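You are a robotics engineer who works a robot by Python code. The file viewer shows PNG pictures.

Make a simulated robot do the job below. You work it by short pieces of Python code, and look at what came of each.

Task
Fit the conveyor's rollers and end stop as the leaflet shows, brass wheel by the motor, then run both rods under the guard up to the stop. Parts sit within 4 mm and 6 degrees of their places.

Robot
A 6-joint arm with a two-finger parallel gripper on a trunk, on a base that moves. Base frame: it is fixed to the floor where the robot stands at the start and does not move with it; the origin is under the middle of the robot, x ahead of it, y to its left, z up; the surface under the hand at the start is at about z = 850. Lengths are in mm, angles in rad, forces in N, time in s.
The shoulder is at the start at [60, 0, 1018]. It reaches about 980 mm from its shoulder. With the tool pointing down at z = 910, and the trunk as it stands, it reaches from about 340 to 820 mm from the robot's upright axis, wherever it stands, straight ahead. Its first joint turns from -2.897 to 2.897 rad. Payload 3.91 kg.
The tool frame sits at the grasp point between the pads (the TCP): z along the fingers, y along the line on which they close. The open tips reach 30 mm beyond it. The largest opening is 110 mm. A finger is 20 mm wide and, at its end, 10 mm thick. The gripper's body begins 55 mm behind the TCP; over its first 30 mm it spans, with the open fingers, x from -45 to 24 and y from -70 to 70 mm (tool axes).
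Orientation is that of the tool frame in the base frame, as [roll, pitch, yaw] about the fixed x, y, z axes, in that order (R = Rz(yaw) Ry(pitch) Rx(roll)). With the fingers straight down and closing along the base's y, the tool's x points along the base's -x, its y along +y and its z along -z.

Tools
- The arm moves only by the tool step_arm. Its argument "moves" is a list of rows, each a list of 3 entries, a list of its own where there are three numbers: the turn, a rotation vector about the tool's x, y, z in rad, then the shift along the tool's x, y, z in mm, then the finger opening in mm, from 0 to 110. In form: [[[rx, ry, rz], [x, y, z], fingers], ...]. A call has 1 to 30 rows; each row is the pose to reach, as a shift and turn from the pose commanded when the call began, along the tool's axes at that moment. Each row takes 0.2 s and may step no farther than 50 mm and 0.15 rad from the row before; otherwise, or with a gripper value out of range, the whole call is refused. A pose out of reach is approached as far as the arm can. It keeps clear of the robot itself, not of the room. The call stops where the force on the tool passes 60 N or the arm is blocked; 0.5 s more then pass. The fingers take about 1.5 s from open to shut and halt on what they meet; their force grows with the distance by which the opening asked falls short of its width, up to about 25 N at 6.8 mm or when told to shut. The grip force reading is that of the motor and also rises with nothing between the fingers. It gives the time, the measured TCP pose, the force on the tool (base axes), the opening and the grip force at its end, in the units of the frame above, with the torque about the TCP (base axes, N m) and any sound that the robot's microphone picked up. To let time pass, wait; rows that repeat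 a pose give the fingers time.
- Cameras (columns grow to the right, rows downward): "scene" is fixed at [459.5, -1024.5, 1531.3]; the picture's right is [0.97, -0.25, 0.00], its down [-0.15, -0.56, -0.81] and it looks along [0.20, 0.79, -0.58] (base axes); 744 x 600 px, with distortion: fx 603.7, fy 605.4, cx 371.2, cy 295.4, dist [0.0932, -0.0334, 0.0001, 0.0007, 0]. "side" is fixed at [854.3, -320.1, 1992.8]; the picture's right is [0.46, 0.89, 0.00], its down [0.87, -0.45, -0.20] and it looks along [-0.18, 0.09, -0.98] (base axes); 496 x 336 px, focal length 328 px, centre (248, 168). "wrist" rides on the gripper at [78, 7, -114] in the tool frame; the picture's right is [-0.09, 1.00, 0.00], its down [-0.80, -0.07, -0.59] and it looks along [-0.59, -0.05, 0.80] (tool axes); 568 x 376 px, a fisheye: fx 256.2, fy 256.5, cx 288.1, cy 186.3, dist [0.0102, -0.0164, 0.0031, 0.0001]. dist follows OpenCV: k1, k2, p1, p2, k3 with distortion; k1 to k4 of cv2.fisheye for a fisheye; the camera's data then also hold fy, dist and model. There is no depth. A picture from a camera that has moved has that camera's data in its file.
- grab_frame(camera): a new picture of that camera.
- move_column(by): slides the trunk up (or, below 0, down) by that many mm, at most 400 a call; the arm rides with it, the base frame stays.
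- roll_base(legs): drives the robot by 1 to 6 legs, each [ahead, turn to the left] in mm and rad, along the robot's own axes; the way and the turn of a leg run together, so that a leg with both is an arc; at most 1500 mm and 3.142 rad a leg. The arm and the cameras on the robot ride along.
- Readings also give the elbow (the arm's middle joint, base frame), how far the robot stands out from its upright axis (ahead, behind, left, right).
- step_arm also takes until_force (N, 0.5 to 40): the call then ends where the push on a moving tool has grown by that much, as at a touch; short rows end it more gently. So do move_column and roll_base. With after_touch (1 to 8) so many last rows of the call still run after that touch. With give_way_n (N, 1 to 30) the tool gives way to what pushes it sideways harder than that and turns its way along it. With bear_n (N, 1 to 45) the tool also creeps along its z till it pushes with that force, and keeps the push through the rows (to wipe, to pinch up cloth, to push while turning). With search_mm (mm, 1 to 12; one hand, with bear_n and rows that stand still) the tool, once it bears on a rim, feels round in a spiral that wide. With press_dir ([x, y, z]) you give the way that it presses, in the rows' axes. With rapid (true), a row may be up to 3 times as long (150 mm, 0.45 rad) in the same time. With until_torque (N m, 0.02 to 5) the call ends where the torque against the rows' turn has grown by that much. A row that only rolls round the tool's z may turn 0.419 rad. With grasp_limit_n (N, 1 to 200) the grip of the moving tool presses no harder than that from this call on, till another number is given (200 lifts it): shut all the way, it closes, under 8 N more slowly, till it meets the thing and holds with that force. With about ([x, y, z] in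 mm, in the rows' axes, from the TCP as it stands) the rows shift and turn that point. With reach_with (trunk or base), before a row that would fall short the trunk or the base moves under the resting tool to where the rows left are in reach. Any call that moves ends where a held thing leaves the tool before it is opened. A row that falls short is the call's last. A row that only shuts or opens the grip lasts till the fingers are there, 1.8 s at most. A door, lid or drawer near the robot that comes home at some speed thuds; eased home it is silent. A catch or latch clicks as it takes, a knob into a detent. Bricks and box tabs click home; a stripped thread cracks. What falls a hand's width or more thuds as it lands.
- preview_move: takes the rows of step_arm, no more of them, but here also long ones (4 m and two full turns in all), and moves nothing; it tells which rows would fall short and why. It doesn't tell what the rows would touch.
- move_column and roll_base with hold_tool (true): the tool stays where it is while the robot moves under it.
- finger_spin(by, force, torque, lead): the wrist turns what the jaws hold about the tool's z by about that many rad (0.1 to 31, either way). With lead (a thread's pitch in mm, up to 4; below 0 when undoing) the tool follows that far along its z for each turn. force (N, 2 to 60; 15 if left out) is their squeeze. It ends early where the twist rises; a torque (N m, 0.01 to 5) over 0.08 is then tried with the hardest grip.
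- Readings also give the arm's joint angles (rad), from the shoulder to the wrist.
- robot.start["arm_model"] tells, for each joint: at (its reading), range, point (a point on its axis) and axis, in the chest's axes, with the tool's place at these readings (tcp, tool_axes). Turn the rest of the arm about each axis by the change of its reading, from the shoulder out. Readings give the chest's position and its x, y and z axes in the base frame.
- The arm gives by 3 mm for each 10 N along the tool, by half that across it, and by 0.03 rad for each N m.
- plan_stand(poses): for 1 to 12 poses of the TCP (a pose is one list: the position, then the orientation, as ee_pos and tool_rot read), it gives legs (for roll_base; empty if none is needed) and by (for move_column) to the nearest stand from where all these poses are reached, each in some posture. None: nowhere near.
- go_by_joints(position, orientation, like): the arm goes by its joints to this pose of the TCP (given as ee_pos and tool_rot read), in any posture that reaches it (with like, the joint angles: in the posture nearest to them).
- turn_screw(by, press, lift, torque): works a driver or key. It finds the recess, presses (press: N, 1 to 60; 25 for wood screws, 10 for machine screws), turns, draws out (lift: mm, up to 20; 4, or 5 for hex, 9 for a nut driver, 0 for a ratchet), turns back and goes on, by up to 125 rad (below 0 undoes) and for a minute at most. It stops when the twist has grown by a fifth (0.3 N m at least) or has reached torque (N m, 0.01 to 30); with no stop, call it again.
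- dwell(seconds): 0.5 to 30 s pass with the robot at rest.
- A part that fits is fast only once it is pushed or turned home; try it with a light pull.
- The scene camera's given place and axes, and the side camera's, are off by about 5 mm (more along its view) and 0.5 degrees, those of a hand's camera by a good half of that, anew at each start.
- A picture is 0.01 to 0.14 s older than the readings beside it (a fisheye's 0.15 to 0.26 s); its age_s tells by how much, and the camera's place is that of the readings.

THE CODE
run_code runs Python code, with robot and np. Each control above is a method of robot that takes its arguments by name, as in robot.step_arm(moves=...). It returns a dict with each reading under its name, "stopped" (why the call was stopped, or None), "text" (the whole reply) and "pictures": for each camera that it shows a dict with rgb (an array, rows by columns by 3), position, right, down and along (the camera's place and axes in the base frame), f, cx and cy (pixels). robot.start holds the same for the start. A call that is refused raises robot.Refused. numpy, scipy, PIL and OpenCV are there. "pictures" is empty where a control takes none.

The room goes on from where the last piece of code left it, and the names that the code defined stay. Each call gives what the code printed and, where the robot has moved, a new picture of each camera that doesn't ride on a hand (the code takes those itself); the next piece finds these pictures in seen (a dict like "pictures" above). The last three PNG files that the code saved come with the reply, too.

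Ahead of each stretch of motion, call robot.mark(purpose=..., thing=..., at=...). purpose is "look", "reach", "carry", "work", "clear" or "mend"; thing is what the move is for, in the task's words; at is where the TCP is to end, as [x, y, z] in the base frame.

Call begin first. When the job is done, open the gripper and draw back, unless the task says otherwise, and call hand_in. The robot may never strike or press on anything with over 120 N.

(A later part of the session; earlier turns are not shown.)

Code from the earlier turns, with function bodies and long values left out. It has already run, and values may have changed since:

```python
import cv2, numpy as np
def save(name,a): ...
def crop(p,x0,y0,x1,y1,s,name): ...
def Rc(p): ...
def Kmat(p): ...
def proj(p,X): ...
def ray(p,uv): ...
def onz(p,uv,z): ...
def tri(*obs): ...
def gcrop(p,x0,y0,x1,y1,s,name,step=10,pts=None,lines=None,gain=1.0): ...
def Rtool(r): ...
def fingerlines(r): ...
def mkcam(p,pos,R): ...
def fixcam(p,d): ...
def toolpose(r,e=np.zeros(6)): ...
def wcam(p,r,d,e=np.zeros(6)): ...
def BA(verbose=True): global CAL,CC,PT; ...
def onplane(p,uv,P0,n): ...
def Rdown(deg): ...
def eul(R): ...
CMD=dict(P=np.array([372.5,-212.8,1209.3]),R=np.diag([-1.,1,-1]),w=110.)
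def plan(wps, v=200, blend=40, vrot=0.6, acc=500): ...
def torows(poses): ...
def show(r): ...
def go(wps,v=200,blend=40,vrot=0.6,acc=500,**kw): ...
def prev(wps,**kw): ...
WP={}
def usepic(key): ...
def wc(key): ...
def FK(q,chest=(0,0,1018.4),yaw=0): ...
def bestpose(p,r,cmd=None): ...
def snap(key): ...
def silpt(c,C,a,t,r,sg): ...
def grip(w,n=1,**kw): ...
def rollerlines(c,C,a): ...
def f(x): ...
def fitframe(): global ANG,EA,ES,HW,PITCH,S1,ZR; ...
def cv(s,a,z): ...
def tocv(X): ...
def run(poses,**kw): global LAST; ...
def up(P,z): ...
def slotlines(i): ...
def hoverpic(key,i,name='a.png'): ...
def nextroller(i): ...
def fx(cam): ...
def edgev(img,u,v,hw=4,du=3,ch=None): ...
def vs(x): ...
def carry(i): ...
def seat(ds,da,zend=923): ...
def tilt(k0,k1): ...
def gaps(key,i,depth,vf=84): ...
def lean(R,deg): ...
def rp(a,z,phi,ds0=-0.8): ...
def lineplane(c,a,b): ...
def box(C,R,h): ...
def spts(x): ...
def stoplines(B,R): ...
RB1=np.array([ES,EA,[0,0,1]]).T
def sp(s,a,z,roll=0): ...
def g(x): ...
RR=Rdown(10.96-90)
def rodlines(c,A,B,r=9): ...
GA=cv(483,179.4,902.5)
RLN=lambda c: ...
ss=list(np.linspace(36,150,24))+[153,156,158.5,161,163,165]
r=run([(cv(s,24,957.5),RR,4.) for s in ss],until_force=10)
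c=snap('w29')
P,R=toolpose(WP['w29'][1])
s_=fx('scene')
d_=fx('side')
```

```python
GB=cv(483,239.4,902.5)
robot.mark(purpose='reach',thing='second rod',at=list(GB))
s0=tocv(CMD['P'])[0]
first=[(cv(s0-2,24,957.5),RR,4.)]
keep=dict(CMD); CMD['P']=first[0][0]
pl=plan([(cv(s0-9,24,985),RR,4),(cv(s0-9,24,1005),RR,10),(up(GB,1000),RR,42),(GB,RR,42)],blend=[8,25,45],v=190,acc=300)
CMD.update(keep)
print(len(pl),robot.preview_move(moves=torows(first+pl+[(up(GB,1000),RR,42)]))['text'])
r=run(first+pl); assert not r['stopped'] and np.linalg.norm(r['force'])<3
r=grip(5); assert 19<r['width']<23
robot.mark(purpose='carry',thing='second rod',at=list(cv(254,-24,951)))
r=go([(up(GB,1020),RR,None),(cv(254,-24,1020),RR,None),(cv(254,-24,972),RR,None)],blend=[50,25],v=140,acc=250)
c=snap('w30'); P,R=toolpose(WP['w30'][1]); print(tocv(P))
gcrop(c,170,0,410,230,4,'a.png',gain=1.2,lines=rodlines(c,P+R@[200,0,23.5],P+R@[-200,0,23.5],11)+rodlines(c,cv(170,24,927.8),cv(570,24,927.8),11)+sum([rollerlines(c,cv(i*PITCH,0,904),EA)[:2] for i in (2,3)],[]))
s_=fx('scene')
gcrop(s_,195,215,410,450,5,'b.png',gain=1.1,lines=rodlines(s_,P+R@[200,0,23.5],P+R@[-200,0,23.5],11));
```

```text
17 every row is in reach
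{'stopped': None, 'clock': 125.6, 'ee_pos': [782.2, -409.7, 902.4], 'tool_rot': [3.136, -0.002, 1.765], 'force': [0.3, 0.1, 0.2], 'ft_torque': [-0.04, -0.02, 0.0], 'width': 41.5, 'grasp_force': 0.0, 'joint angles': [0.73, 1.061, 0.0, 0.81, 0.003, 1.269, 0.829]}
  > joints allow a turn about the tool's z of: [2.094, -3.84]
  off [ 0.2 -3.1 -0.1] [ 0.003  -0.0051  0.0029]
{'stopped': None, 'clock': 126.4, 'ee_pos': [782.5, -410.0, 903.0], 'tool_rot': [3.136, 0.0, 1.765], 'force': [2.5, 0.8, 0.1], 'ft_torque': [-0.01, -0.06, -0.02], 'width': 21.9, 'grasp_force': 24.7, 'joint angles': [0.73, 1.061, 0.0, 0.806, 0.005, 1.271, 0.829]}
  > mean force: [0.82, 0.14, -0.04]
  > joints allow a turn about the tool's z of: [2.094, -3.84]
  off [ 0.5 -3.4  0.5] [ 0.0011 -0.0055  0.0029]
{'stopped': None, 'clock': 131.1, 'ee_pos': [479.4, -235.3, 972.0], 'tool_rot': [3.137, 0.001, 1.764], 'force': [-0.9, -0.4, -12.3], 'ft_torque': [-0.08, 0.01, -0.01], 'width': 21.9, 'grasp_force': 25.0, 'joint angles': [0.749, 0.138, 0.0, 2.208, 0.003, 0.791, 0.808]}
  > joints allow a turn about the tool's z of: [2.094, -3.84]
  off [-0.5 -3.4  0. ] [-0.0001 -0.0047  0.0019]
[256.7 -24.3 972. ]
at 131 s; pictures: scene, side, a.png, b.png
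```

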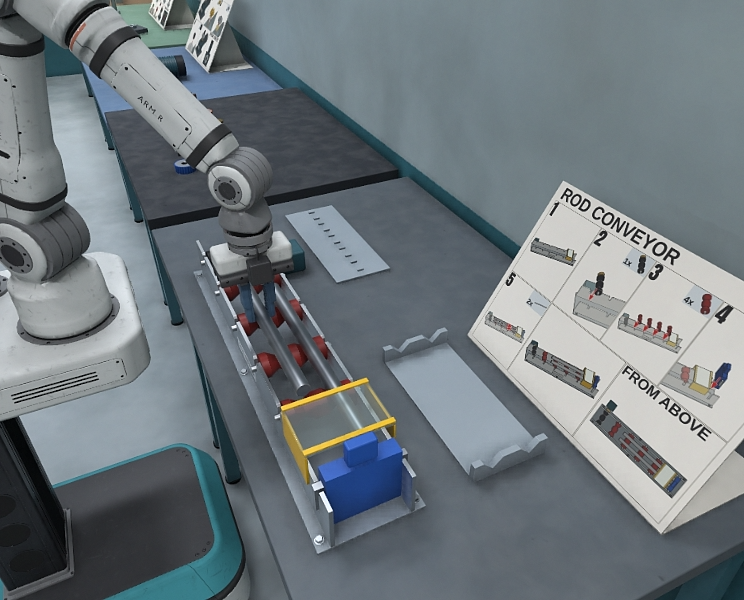

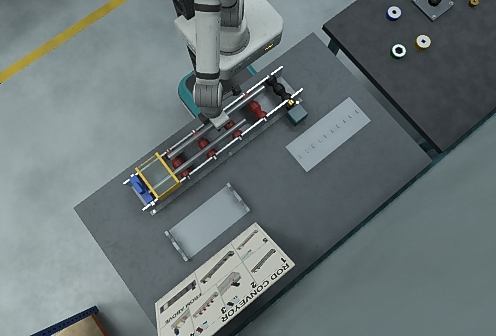

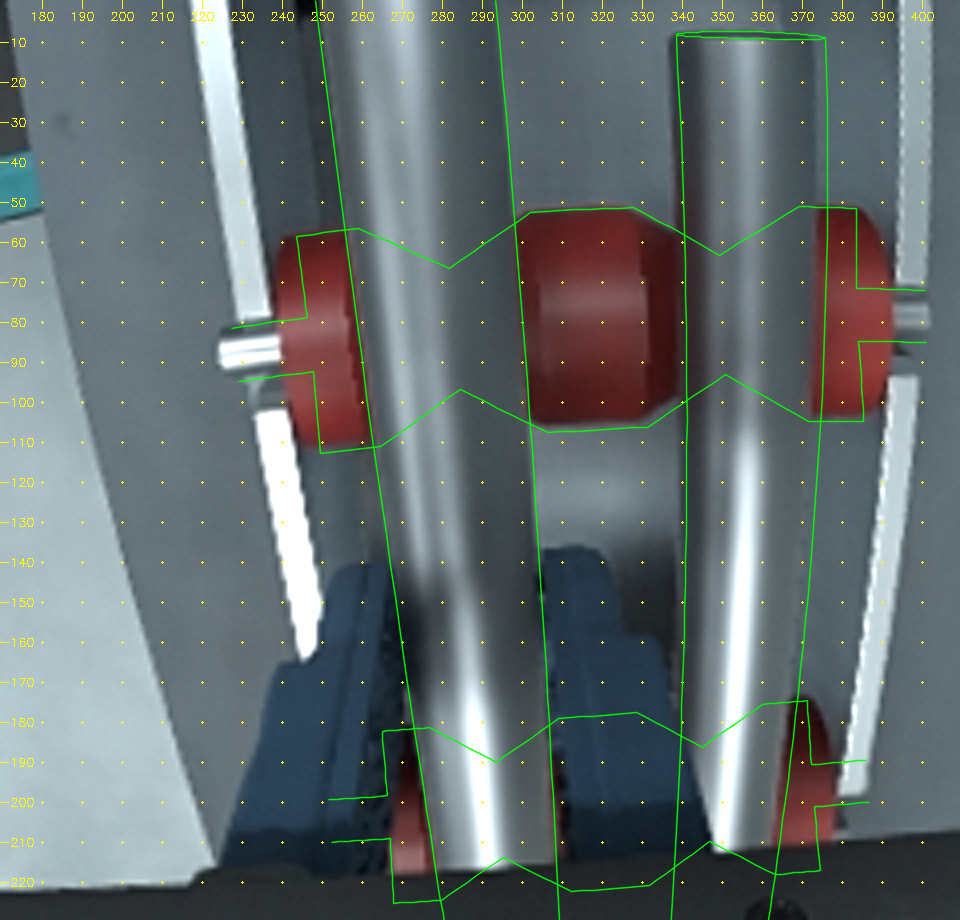

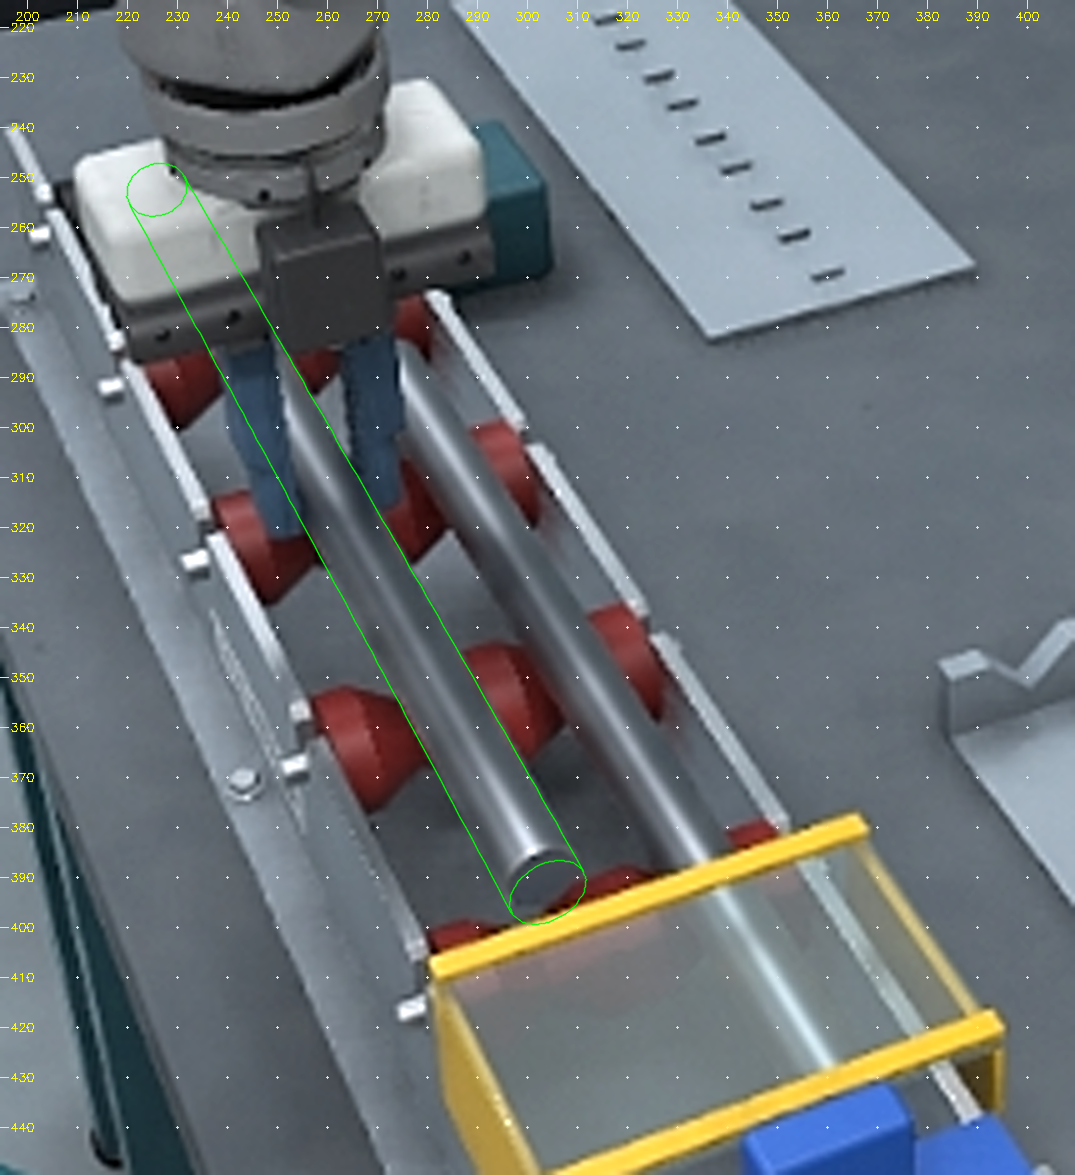

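```python
CMD['P']=CMD['P']+2.8*ES
print(robot.preview_move(moves=torows([(cv(s,-24,z),RR,4.) for s,z in [(257,951),(257,995),(140,995),(31,995),(31,957.5),(100,957.5),(165,957.5)]]))['text'])
r=run([(cv(256.8,-24,z),RR,5.) for z in np.linspace(968,948,6)],until_force=10)
assert r['ee_pos'][2]<956
robot.mark(purpose='clear',thing='second rod',at=list(cv(257,-24,985)))
grip(32)
robot.mark(purpose='reach',thing='second rod, rear end',at=list(cv(30,-24,957.5)))
wps=[(cv(256.8,-24,977),RR,32),(cv(256.8,-24,995),RR,30),(cv(140,-24,995),RR,4),(cv(30,-24,995),RR,4),(cv(30,-24,957.5),RR,4)]
pl=plan(wps,blend=[0,20,0,18],v=150,acc=350)
t=robot.preview_move(moves=torows(pl))['text']; print(t); assert t.startswith('every')
r=run(pl)
c=snap('w31'); P,R=toolpose(WP['w31'][1]); print(tocv(P))
gcrop(c,170,0,410,230,4,'a.png',gain=1.2,lines=rodlines(c,cv(54,-24,927.8),cv(454,-24,927.8),11))
s_=fx('scene')
gcrop(s_,195,215,410,450,5,'b.png',gain=1.1,lines=rodlines(s_,cv(54,-24,927.8),cv(454,-24,927.8),11)+rodlines(s_,cv(169,24,927.8),cv(569,24,927.8),11));
```

```text
every row is in reach
{'stopped': "stopped in row 6: the force on the tool changed by as much as was asked; the commanded pose now lies on the row's line, as far along as the tool got", 'clock': 133.1, 'ee_pos': [480.1, -235.1, 951.8], 'tool_rot': [3.138, -0.005, 1.767], 'force': [-0.4, 0.3, -10.6], 'ft_torque': [0.02, 0.0, 0.05], 'width': 21.9, 'grasp_force': 24.7, 'joint angles': [0.749, 0.175, 0.0, 2.227, 0.007, 0.74, 0.805]}
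  > joints allow a turn about the tool's z of: [2.094, -3.84]
  > stopped in row 6: the force on the tool changed by as much as was asked; the commanded pose now lies on the row's line, as far along as the tool got
{'stopped': None, 'clock': 133.7, 'ee_pos': [479.7, -235.1, 952.1], 'tool_rot': [3.137, -0.003, 1.767], 'force': [0.1, 0.8, 0.4], 'ft_torque': [0.03, -0.01, -0.03], 'width': 31.8, 'grasp_force': 0.1, 'joint angles': [0.749, 0.175, 0.0, 2.227, 0.007, 0.738, 0.805]}
  > mean force: [0.1, -0.16, -5.29]
  > joints allow a turn about the tool's z of: [2.094, -3.84]
  off [-0.8 -0.5  0.3] [ 0.0038 -0.0039  0.0049]
every row is in reach
{'stopped': None, 'clock': 136.6, 'ee_pos': [438.3, -11.6, 957.2], 'tool_rot': [-3.14, -0.003, 1.76], 'force': [0.2, 0.1, -0.7], 'ft_torque': [-0.01, 0.0, 0.04], 'width': 3.5, 'grasp_force': 0.0, 'joint angles': [0.122, -0.059, 0.0, 2.498, 0.003, 0.703, 1.44]}
  > joints allow a turn about the tool's z of: [1.571, -4.363]
  off [ 1.   0.3 -0.3] [ 0.0026  0.0021 -0.0021]
[ 30.6 -23.2 957.5]
at 137 s; pictures: scene, side, a.png, b.png
```

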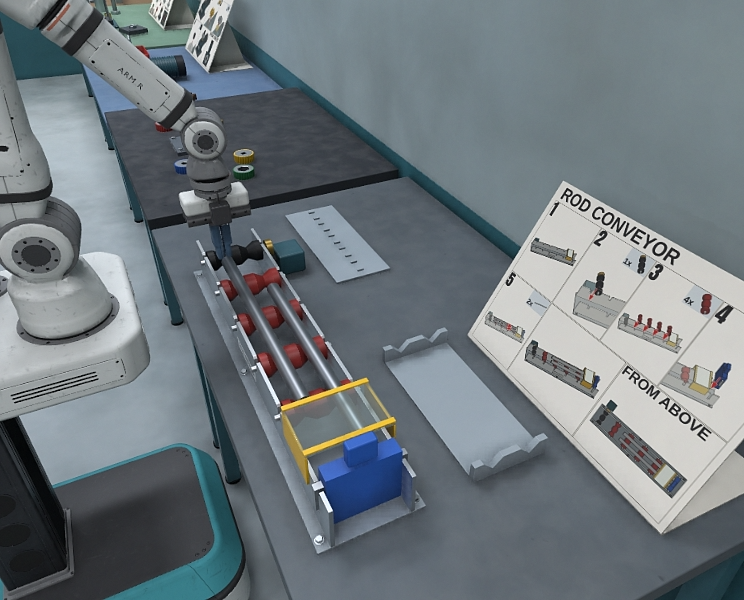

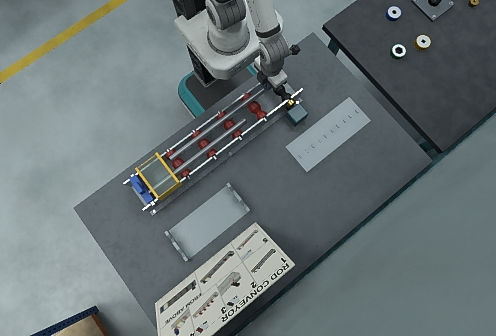

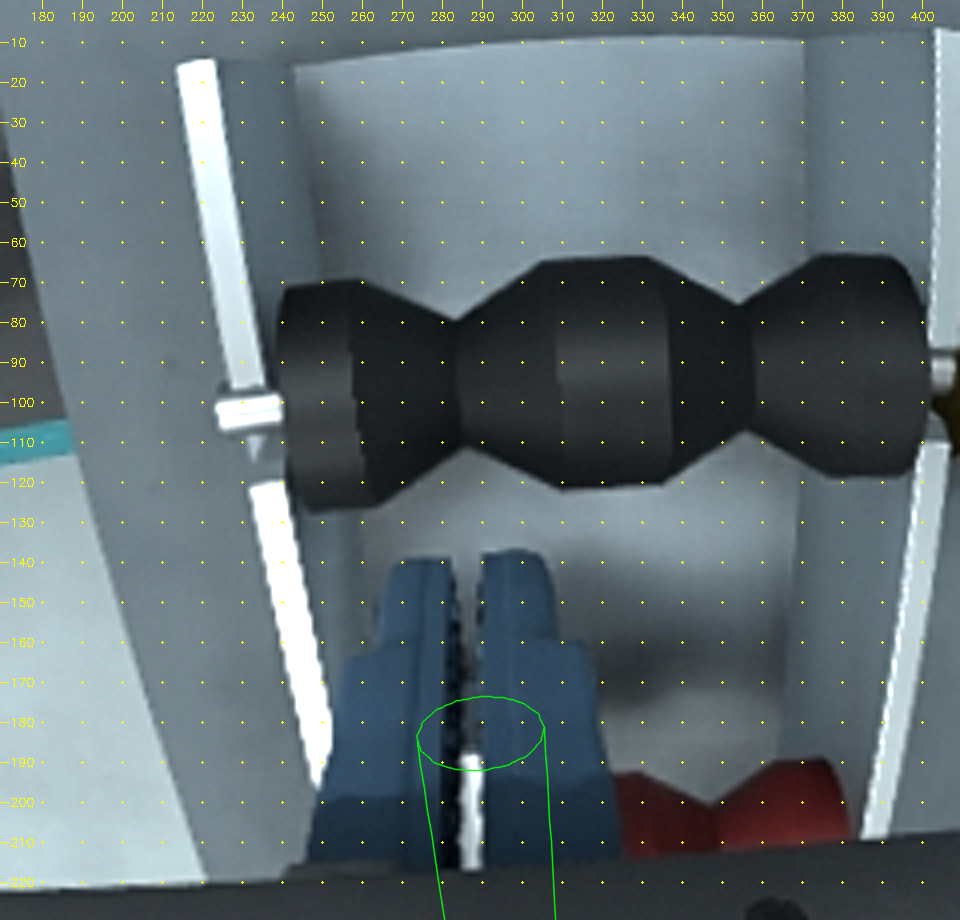

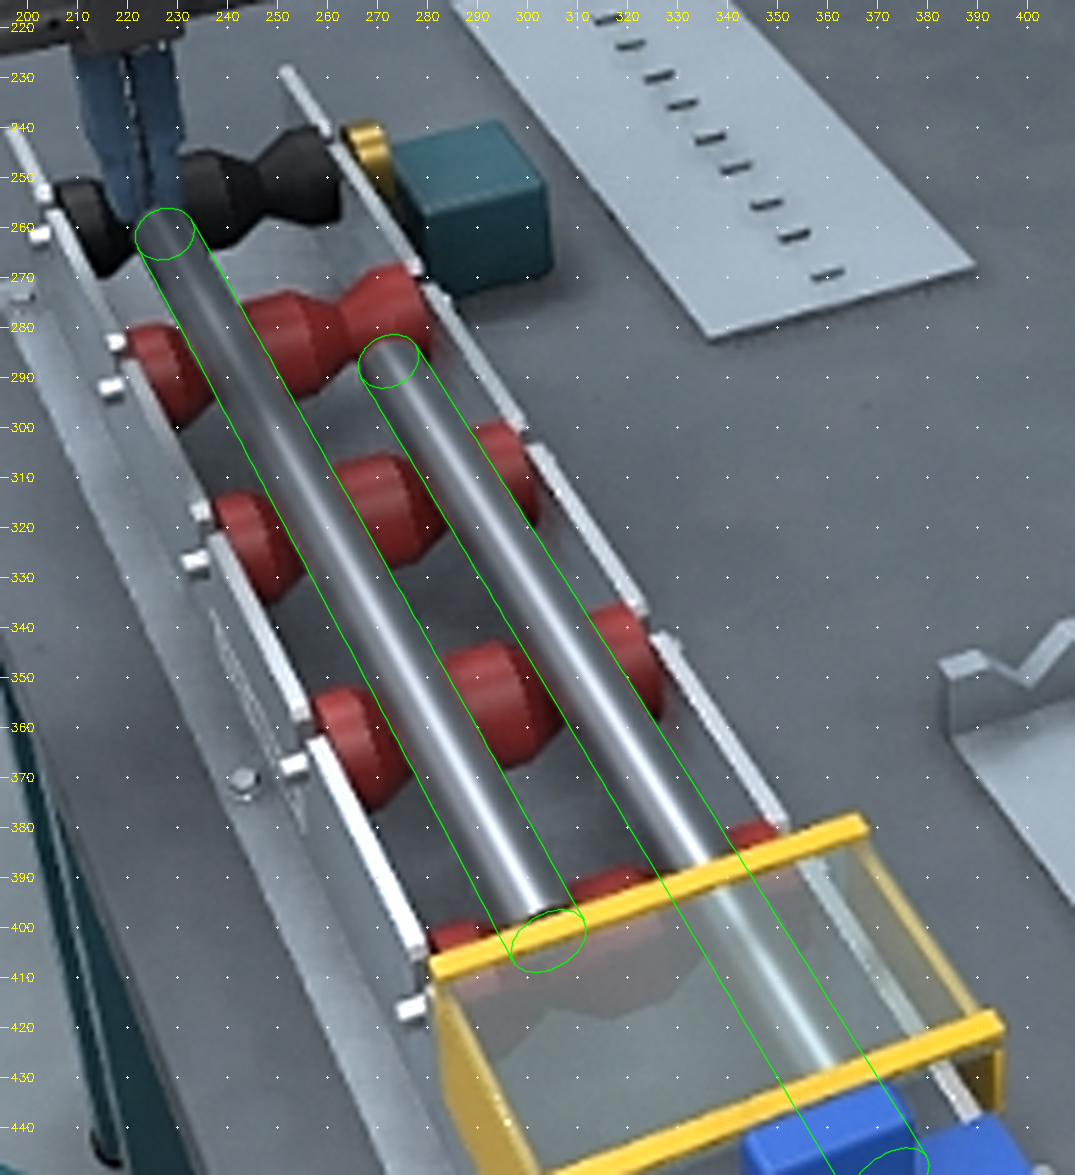

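```python
robot.mark(purpose='work',thing='second rod',at=list(cv(160,-24,957.5)))
ss=list(np.linspace(35,150,24))+[153.5,156.5,159,161.5,163.5,165.5]
r=run([(cv(s,-24,957.5),RR,4.) for s in ss],until_force=18)
c=snap('w32'); P,R=toolpose(WP['w32'][1]); print(tocv(P))
gcrop(c,200,20,420,230,5,'a.png',gain=1.2,lines=rodlines(c,cv(170,24,927.8),cv(569,24,927.8),11)+rodlines(c,cv(170,-24,927.8),cv(569,-24,927.8),11))
s_=fx('scene')
gcrop(s_,290,400,430,520,7,'b.png',gain=1.2)
d_=fx('side')
gcrop(d_,115,140,200,220,11,'c.png',gain=1.2);
```

```text
{'stopped': None, 'clock': 142.8, 'ee_pos': [461.2, -140.4, 958.8], 'tool_rot': [3.14, -0.01, 1.761], 'force': [-0.4, 18.4, 1.6], 'ft_torque': [0.38, -0.04, 0.04], 'width': 3.6, 'grasp_force': 0.6, 'joint angles': [0.539, 0.04, 0.0, 2.379, 0.017, 0.726, 1.012]}
  > joints allow a turn about the tool's z of: [1.92, -4.014]
  off [-1.9  4.6  1.3] [ 0.0101  0.0003 -0.0011]
[162.3 -24.6 958.3]
at 143 s; pictures: scene, side, a.png, b.png, c.png
```

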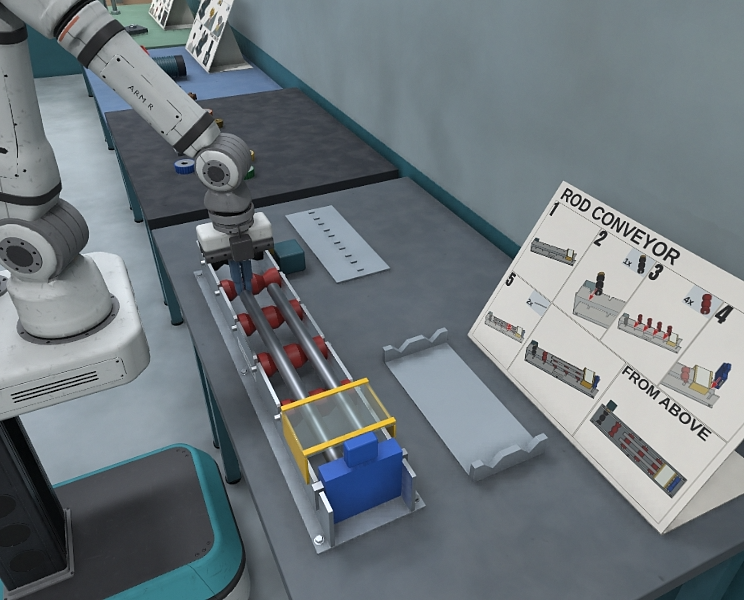

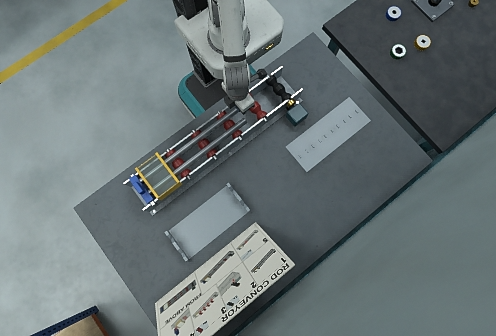

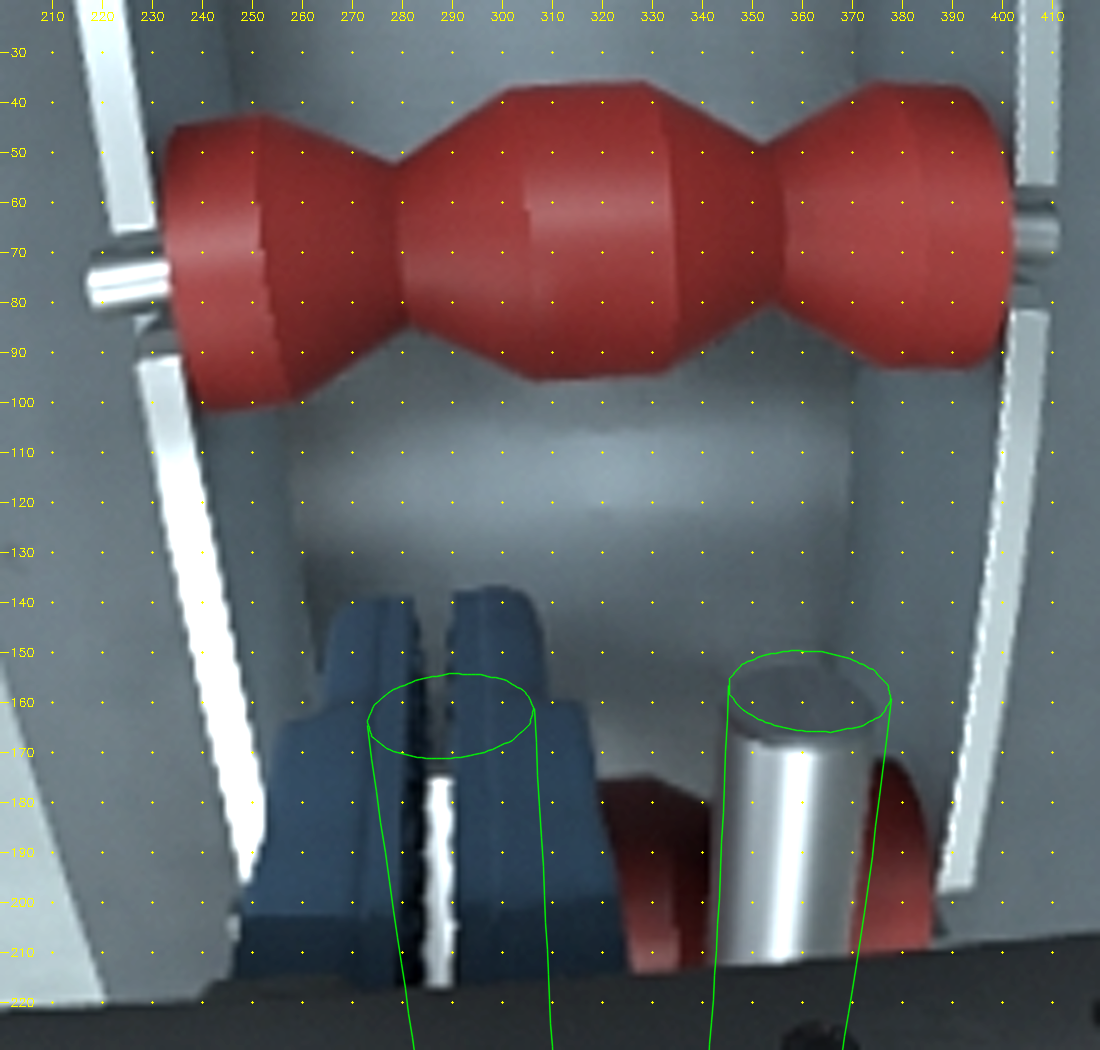

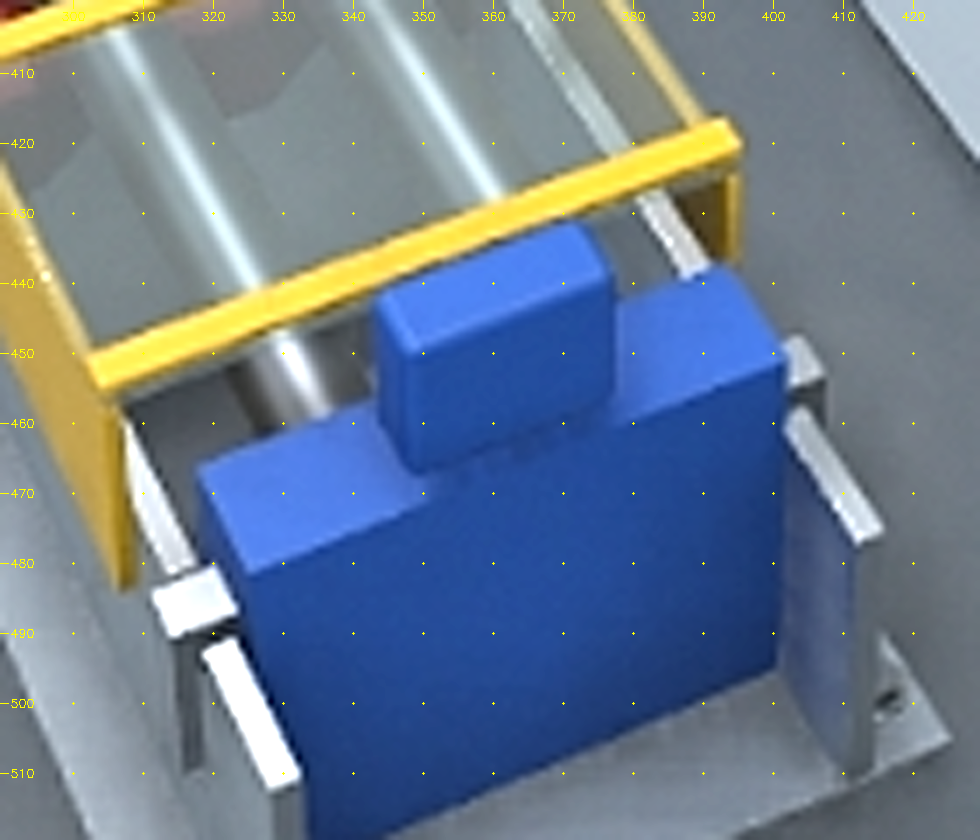

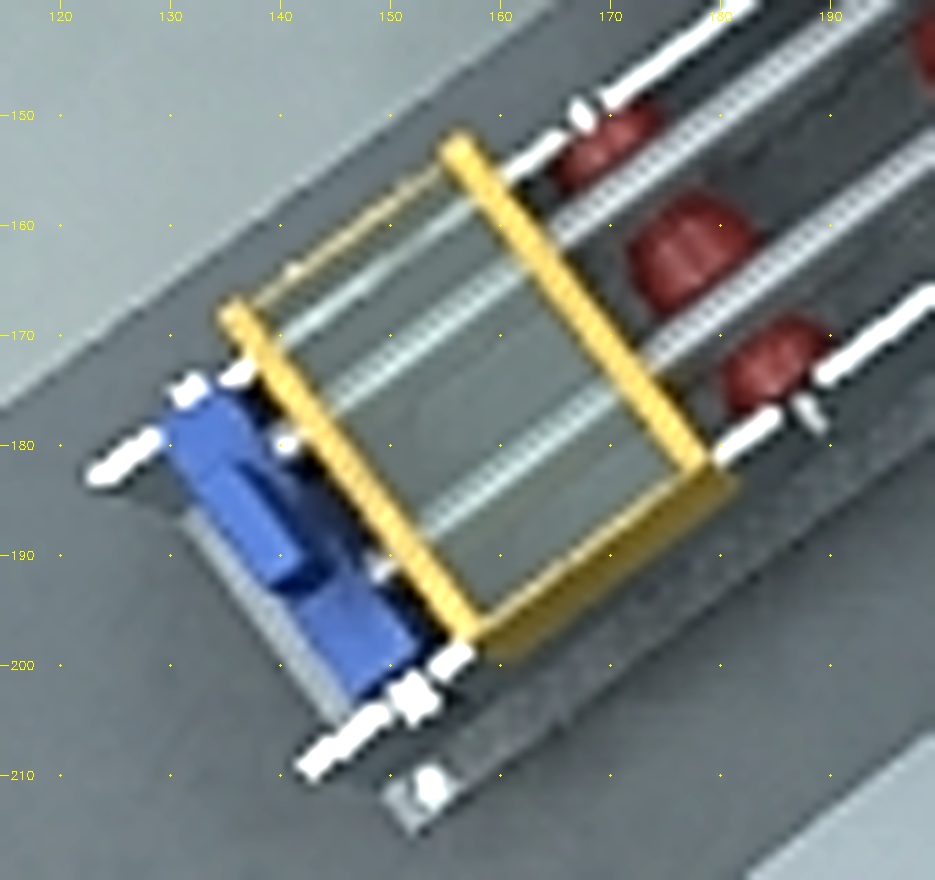

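```python
END=cv(140,-40,1130)
robot.mark(purpose='clear',thing='second rod',at=list(END))
first=[(cv(s,-24,957.5),RR,4.) for s in (162.5,159.5,156.5)]
keep=dict(CMD); CMD['P']=first[-1][0]
pl=plan([(cv(150,-24,975),RR,4),(cv(148,-24,1000),RR,4),(cv(145,-30,1050),RR,110),(END,RR,110)],blend=[8,10,20],v=130,acc=250)
CMD.update(keep)
r=run(first+pl)
c=snap('w33')
RODS=lambda c:rodlines(c,cv(170,24,927.8),cv(570,24,927.8),11)+rodlines(c,cv(170,-24,927.8),cv(570,-24,927.8),11)
gcrop(c,220,0,400,230,5,'a.png',gain=1.2,lines=RODS(c))
s_=fx('scene')
gcrop(s_,185,220,440,560,4,'b.png',step=50,gain=1.1,lines=RODS(s_)+stoplines(cv(581,0.5,853.5),RB1))
d_=fx('side')
gcrop(d_,115,60,320,220,6,'c.png',step=50,gain=1.2);
```

```text
{'stopped': None, 'clock': 145.8, 'ee_pos': [441.4, -123.5, 1129.7], 'tool_rot': [3.137, 0.004, 1.76], 'force': [-0.7, 0.3, -0.2], 'ft_torque': [0.0, -0.01, 0.01], 'width': 109.6, 'grasp_force': 0.0, 'joint angles': [0.499, -0.251, 0.0, 2.142, 0.002, 1.246, 1.066]}
  > joints allow a turn about the tool's z of: [1.92, -4.014]
  off [-1.1 -0.5 -0.3] [-0.0031 -0.0053 -0.0021]
at 146 s; pictures: scene, side, a.png, b.png, c.png
```

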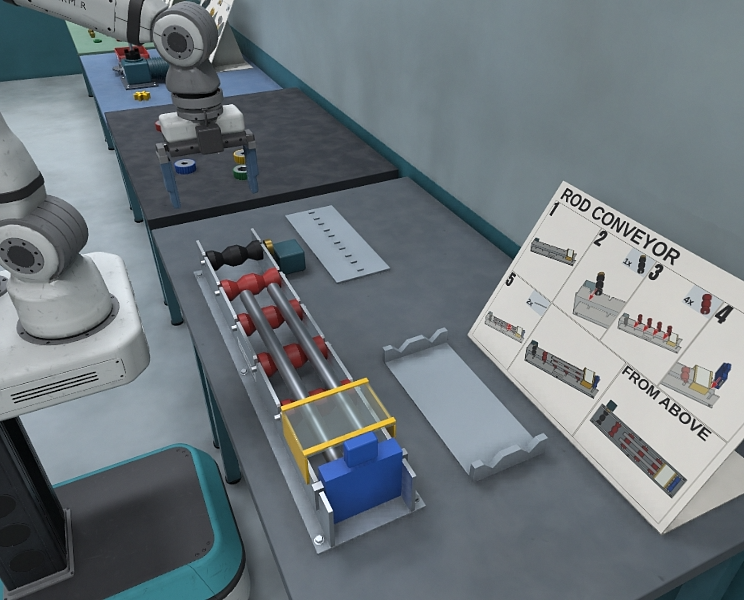

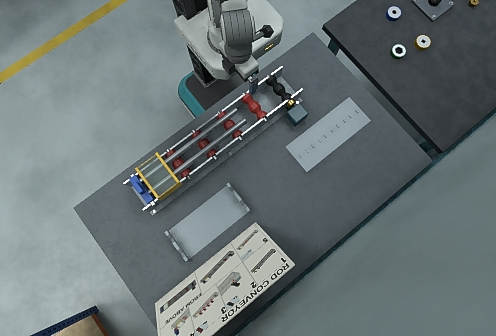

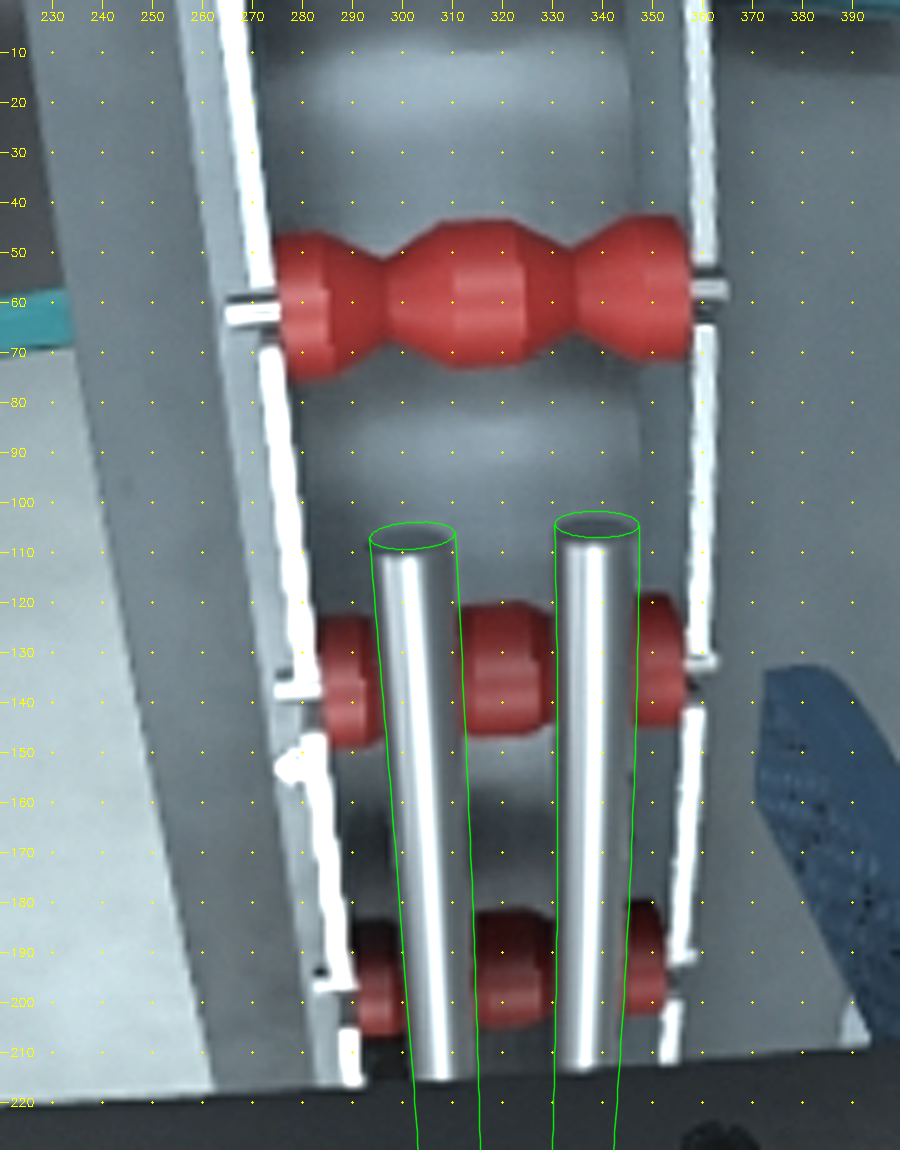

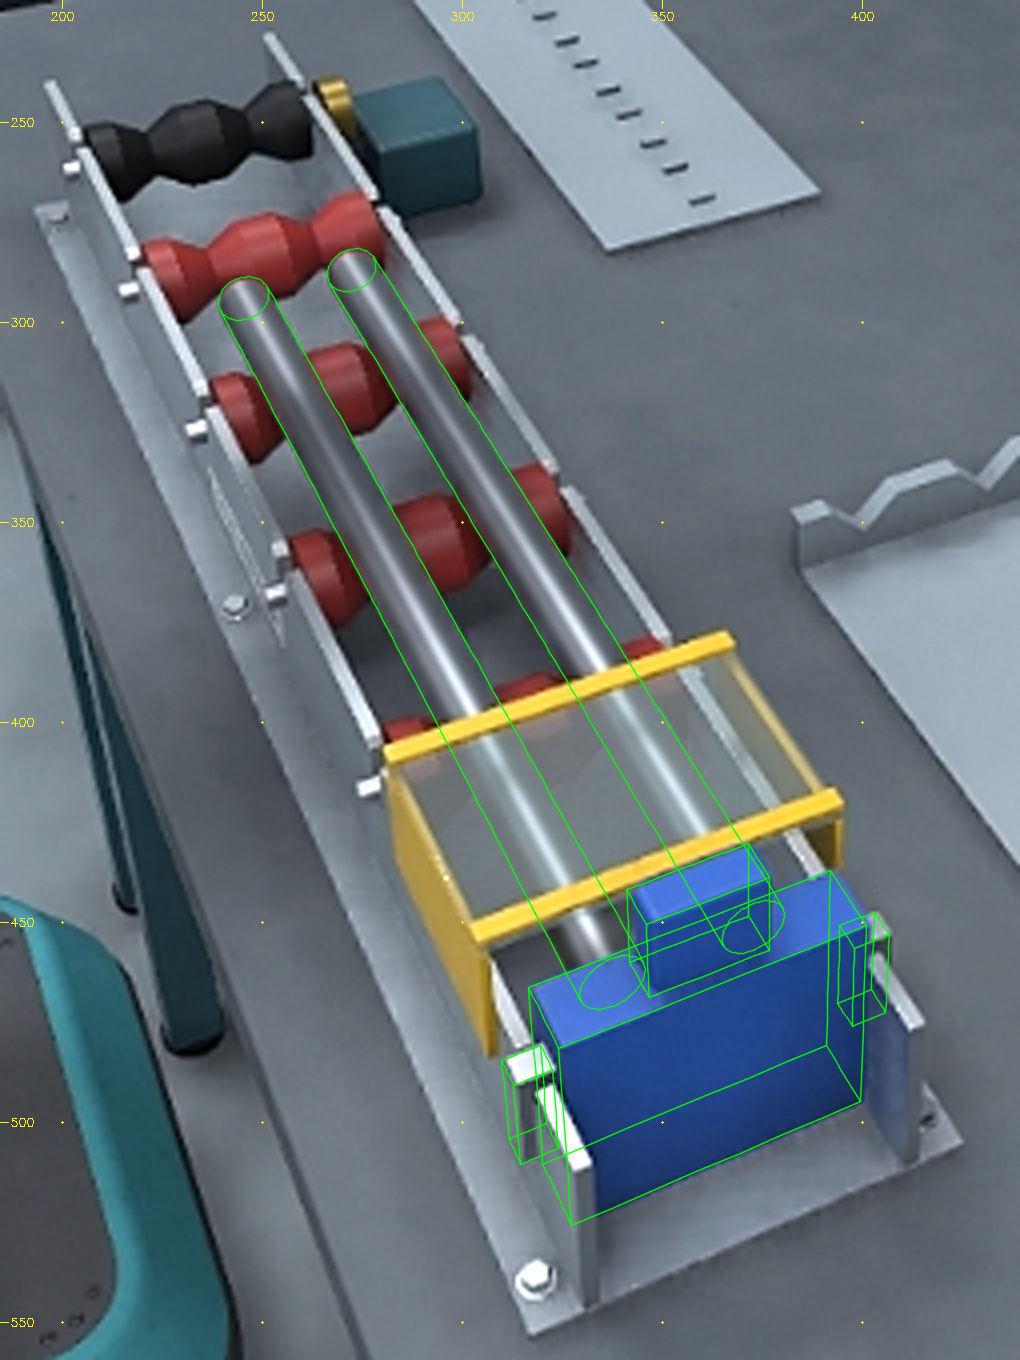

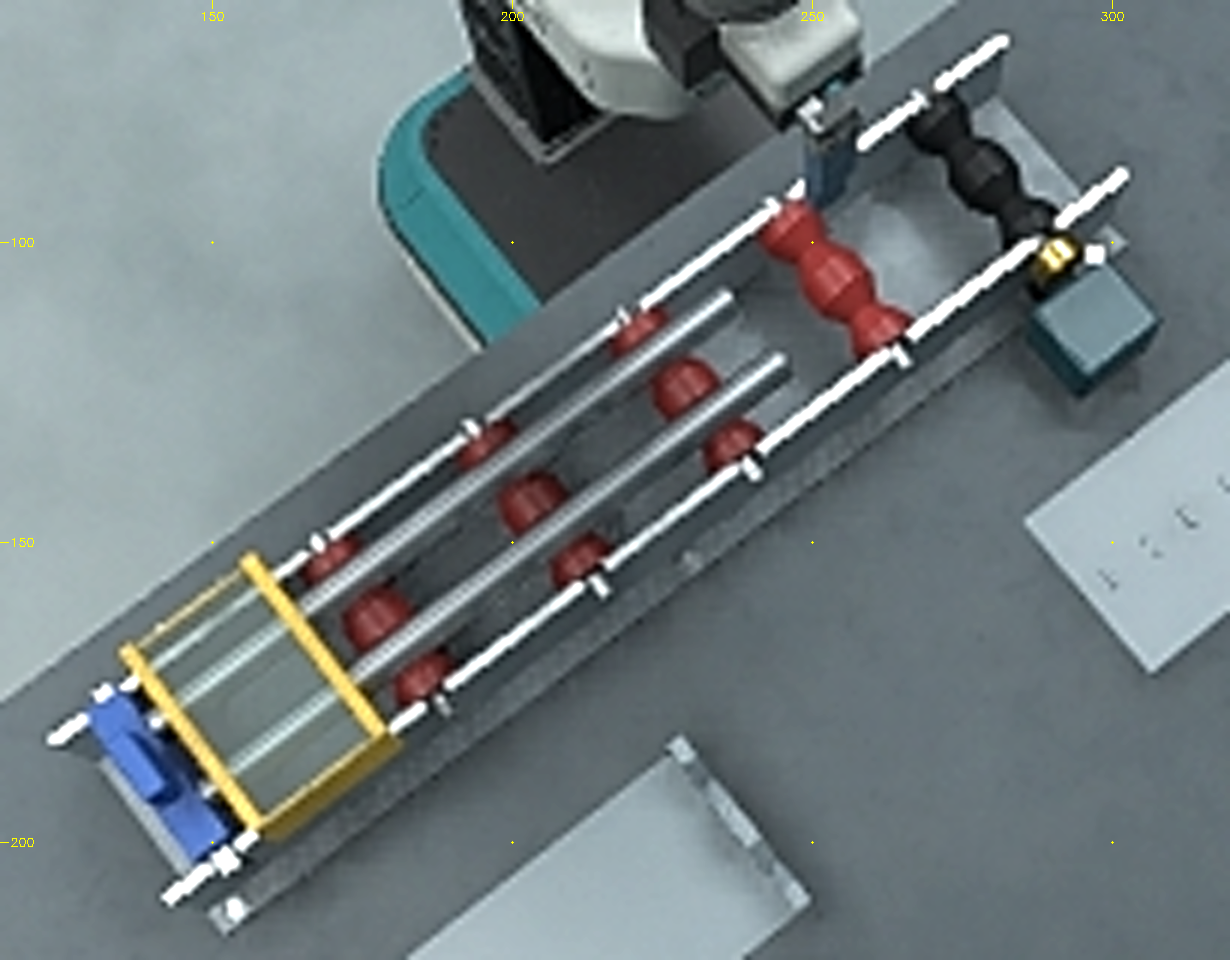

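Request:
hand_in()

```text
Handed in.
```

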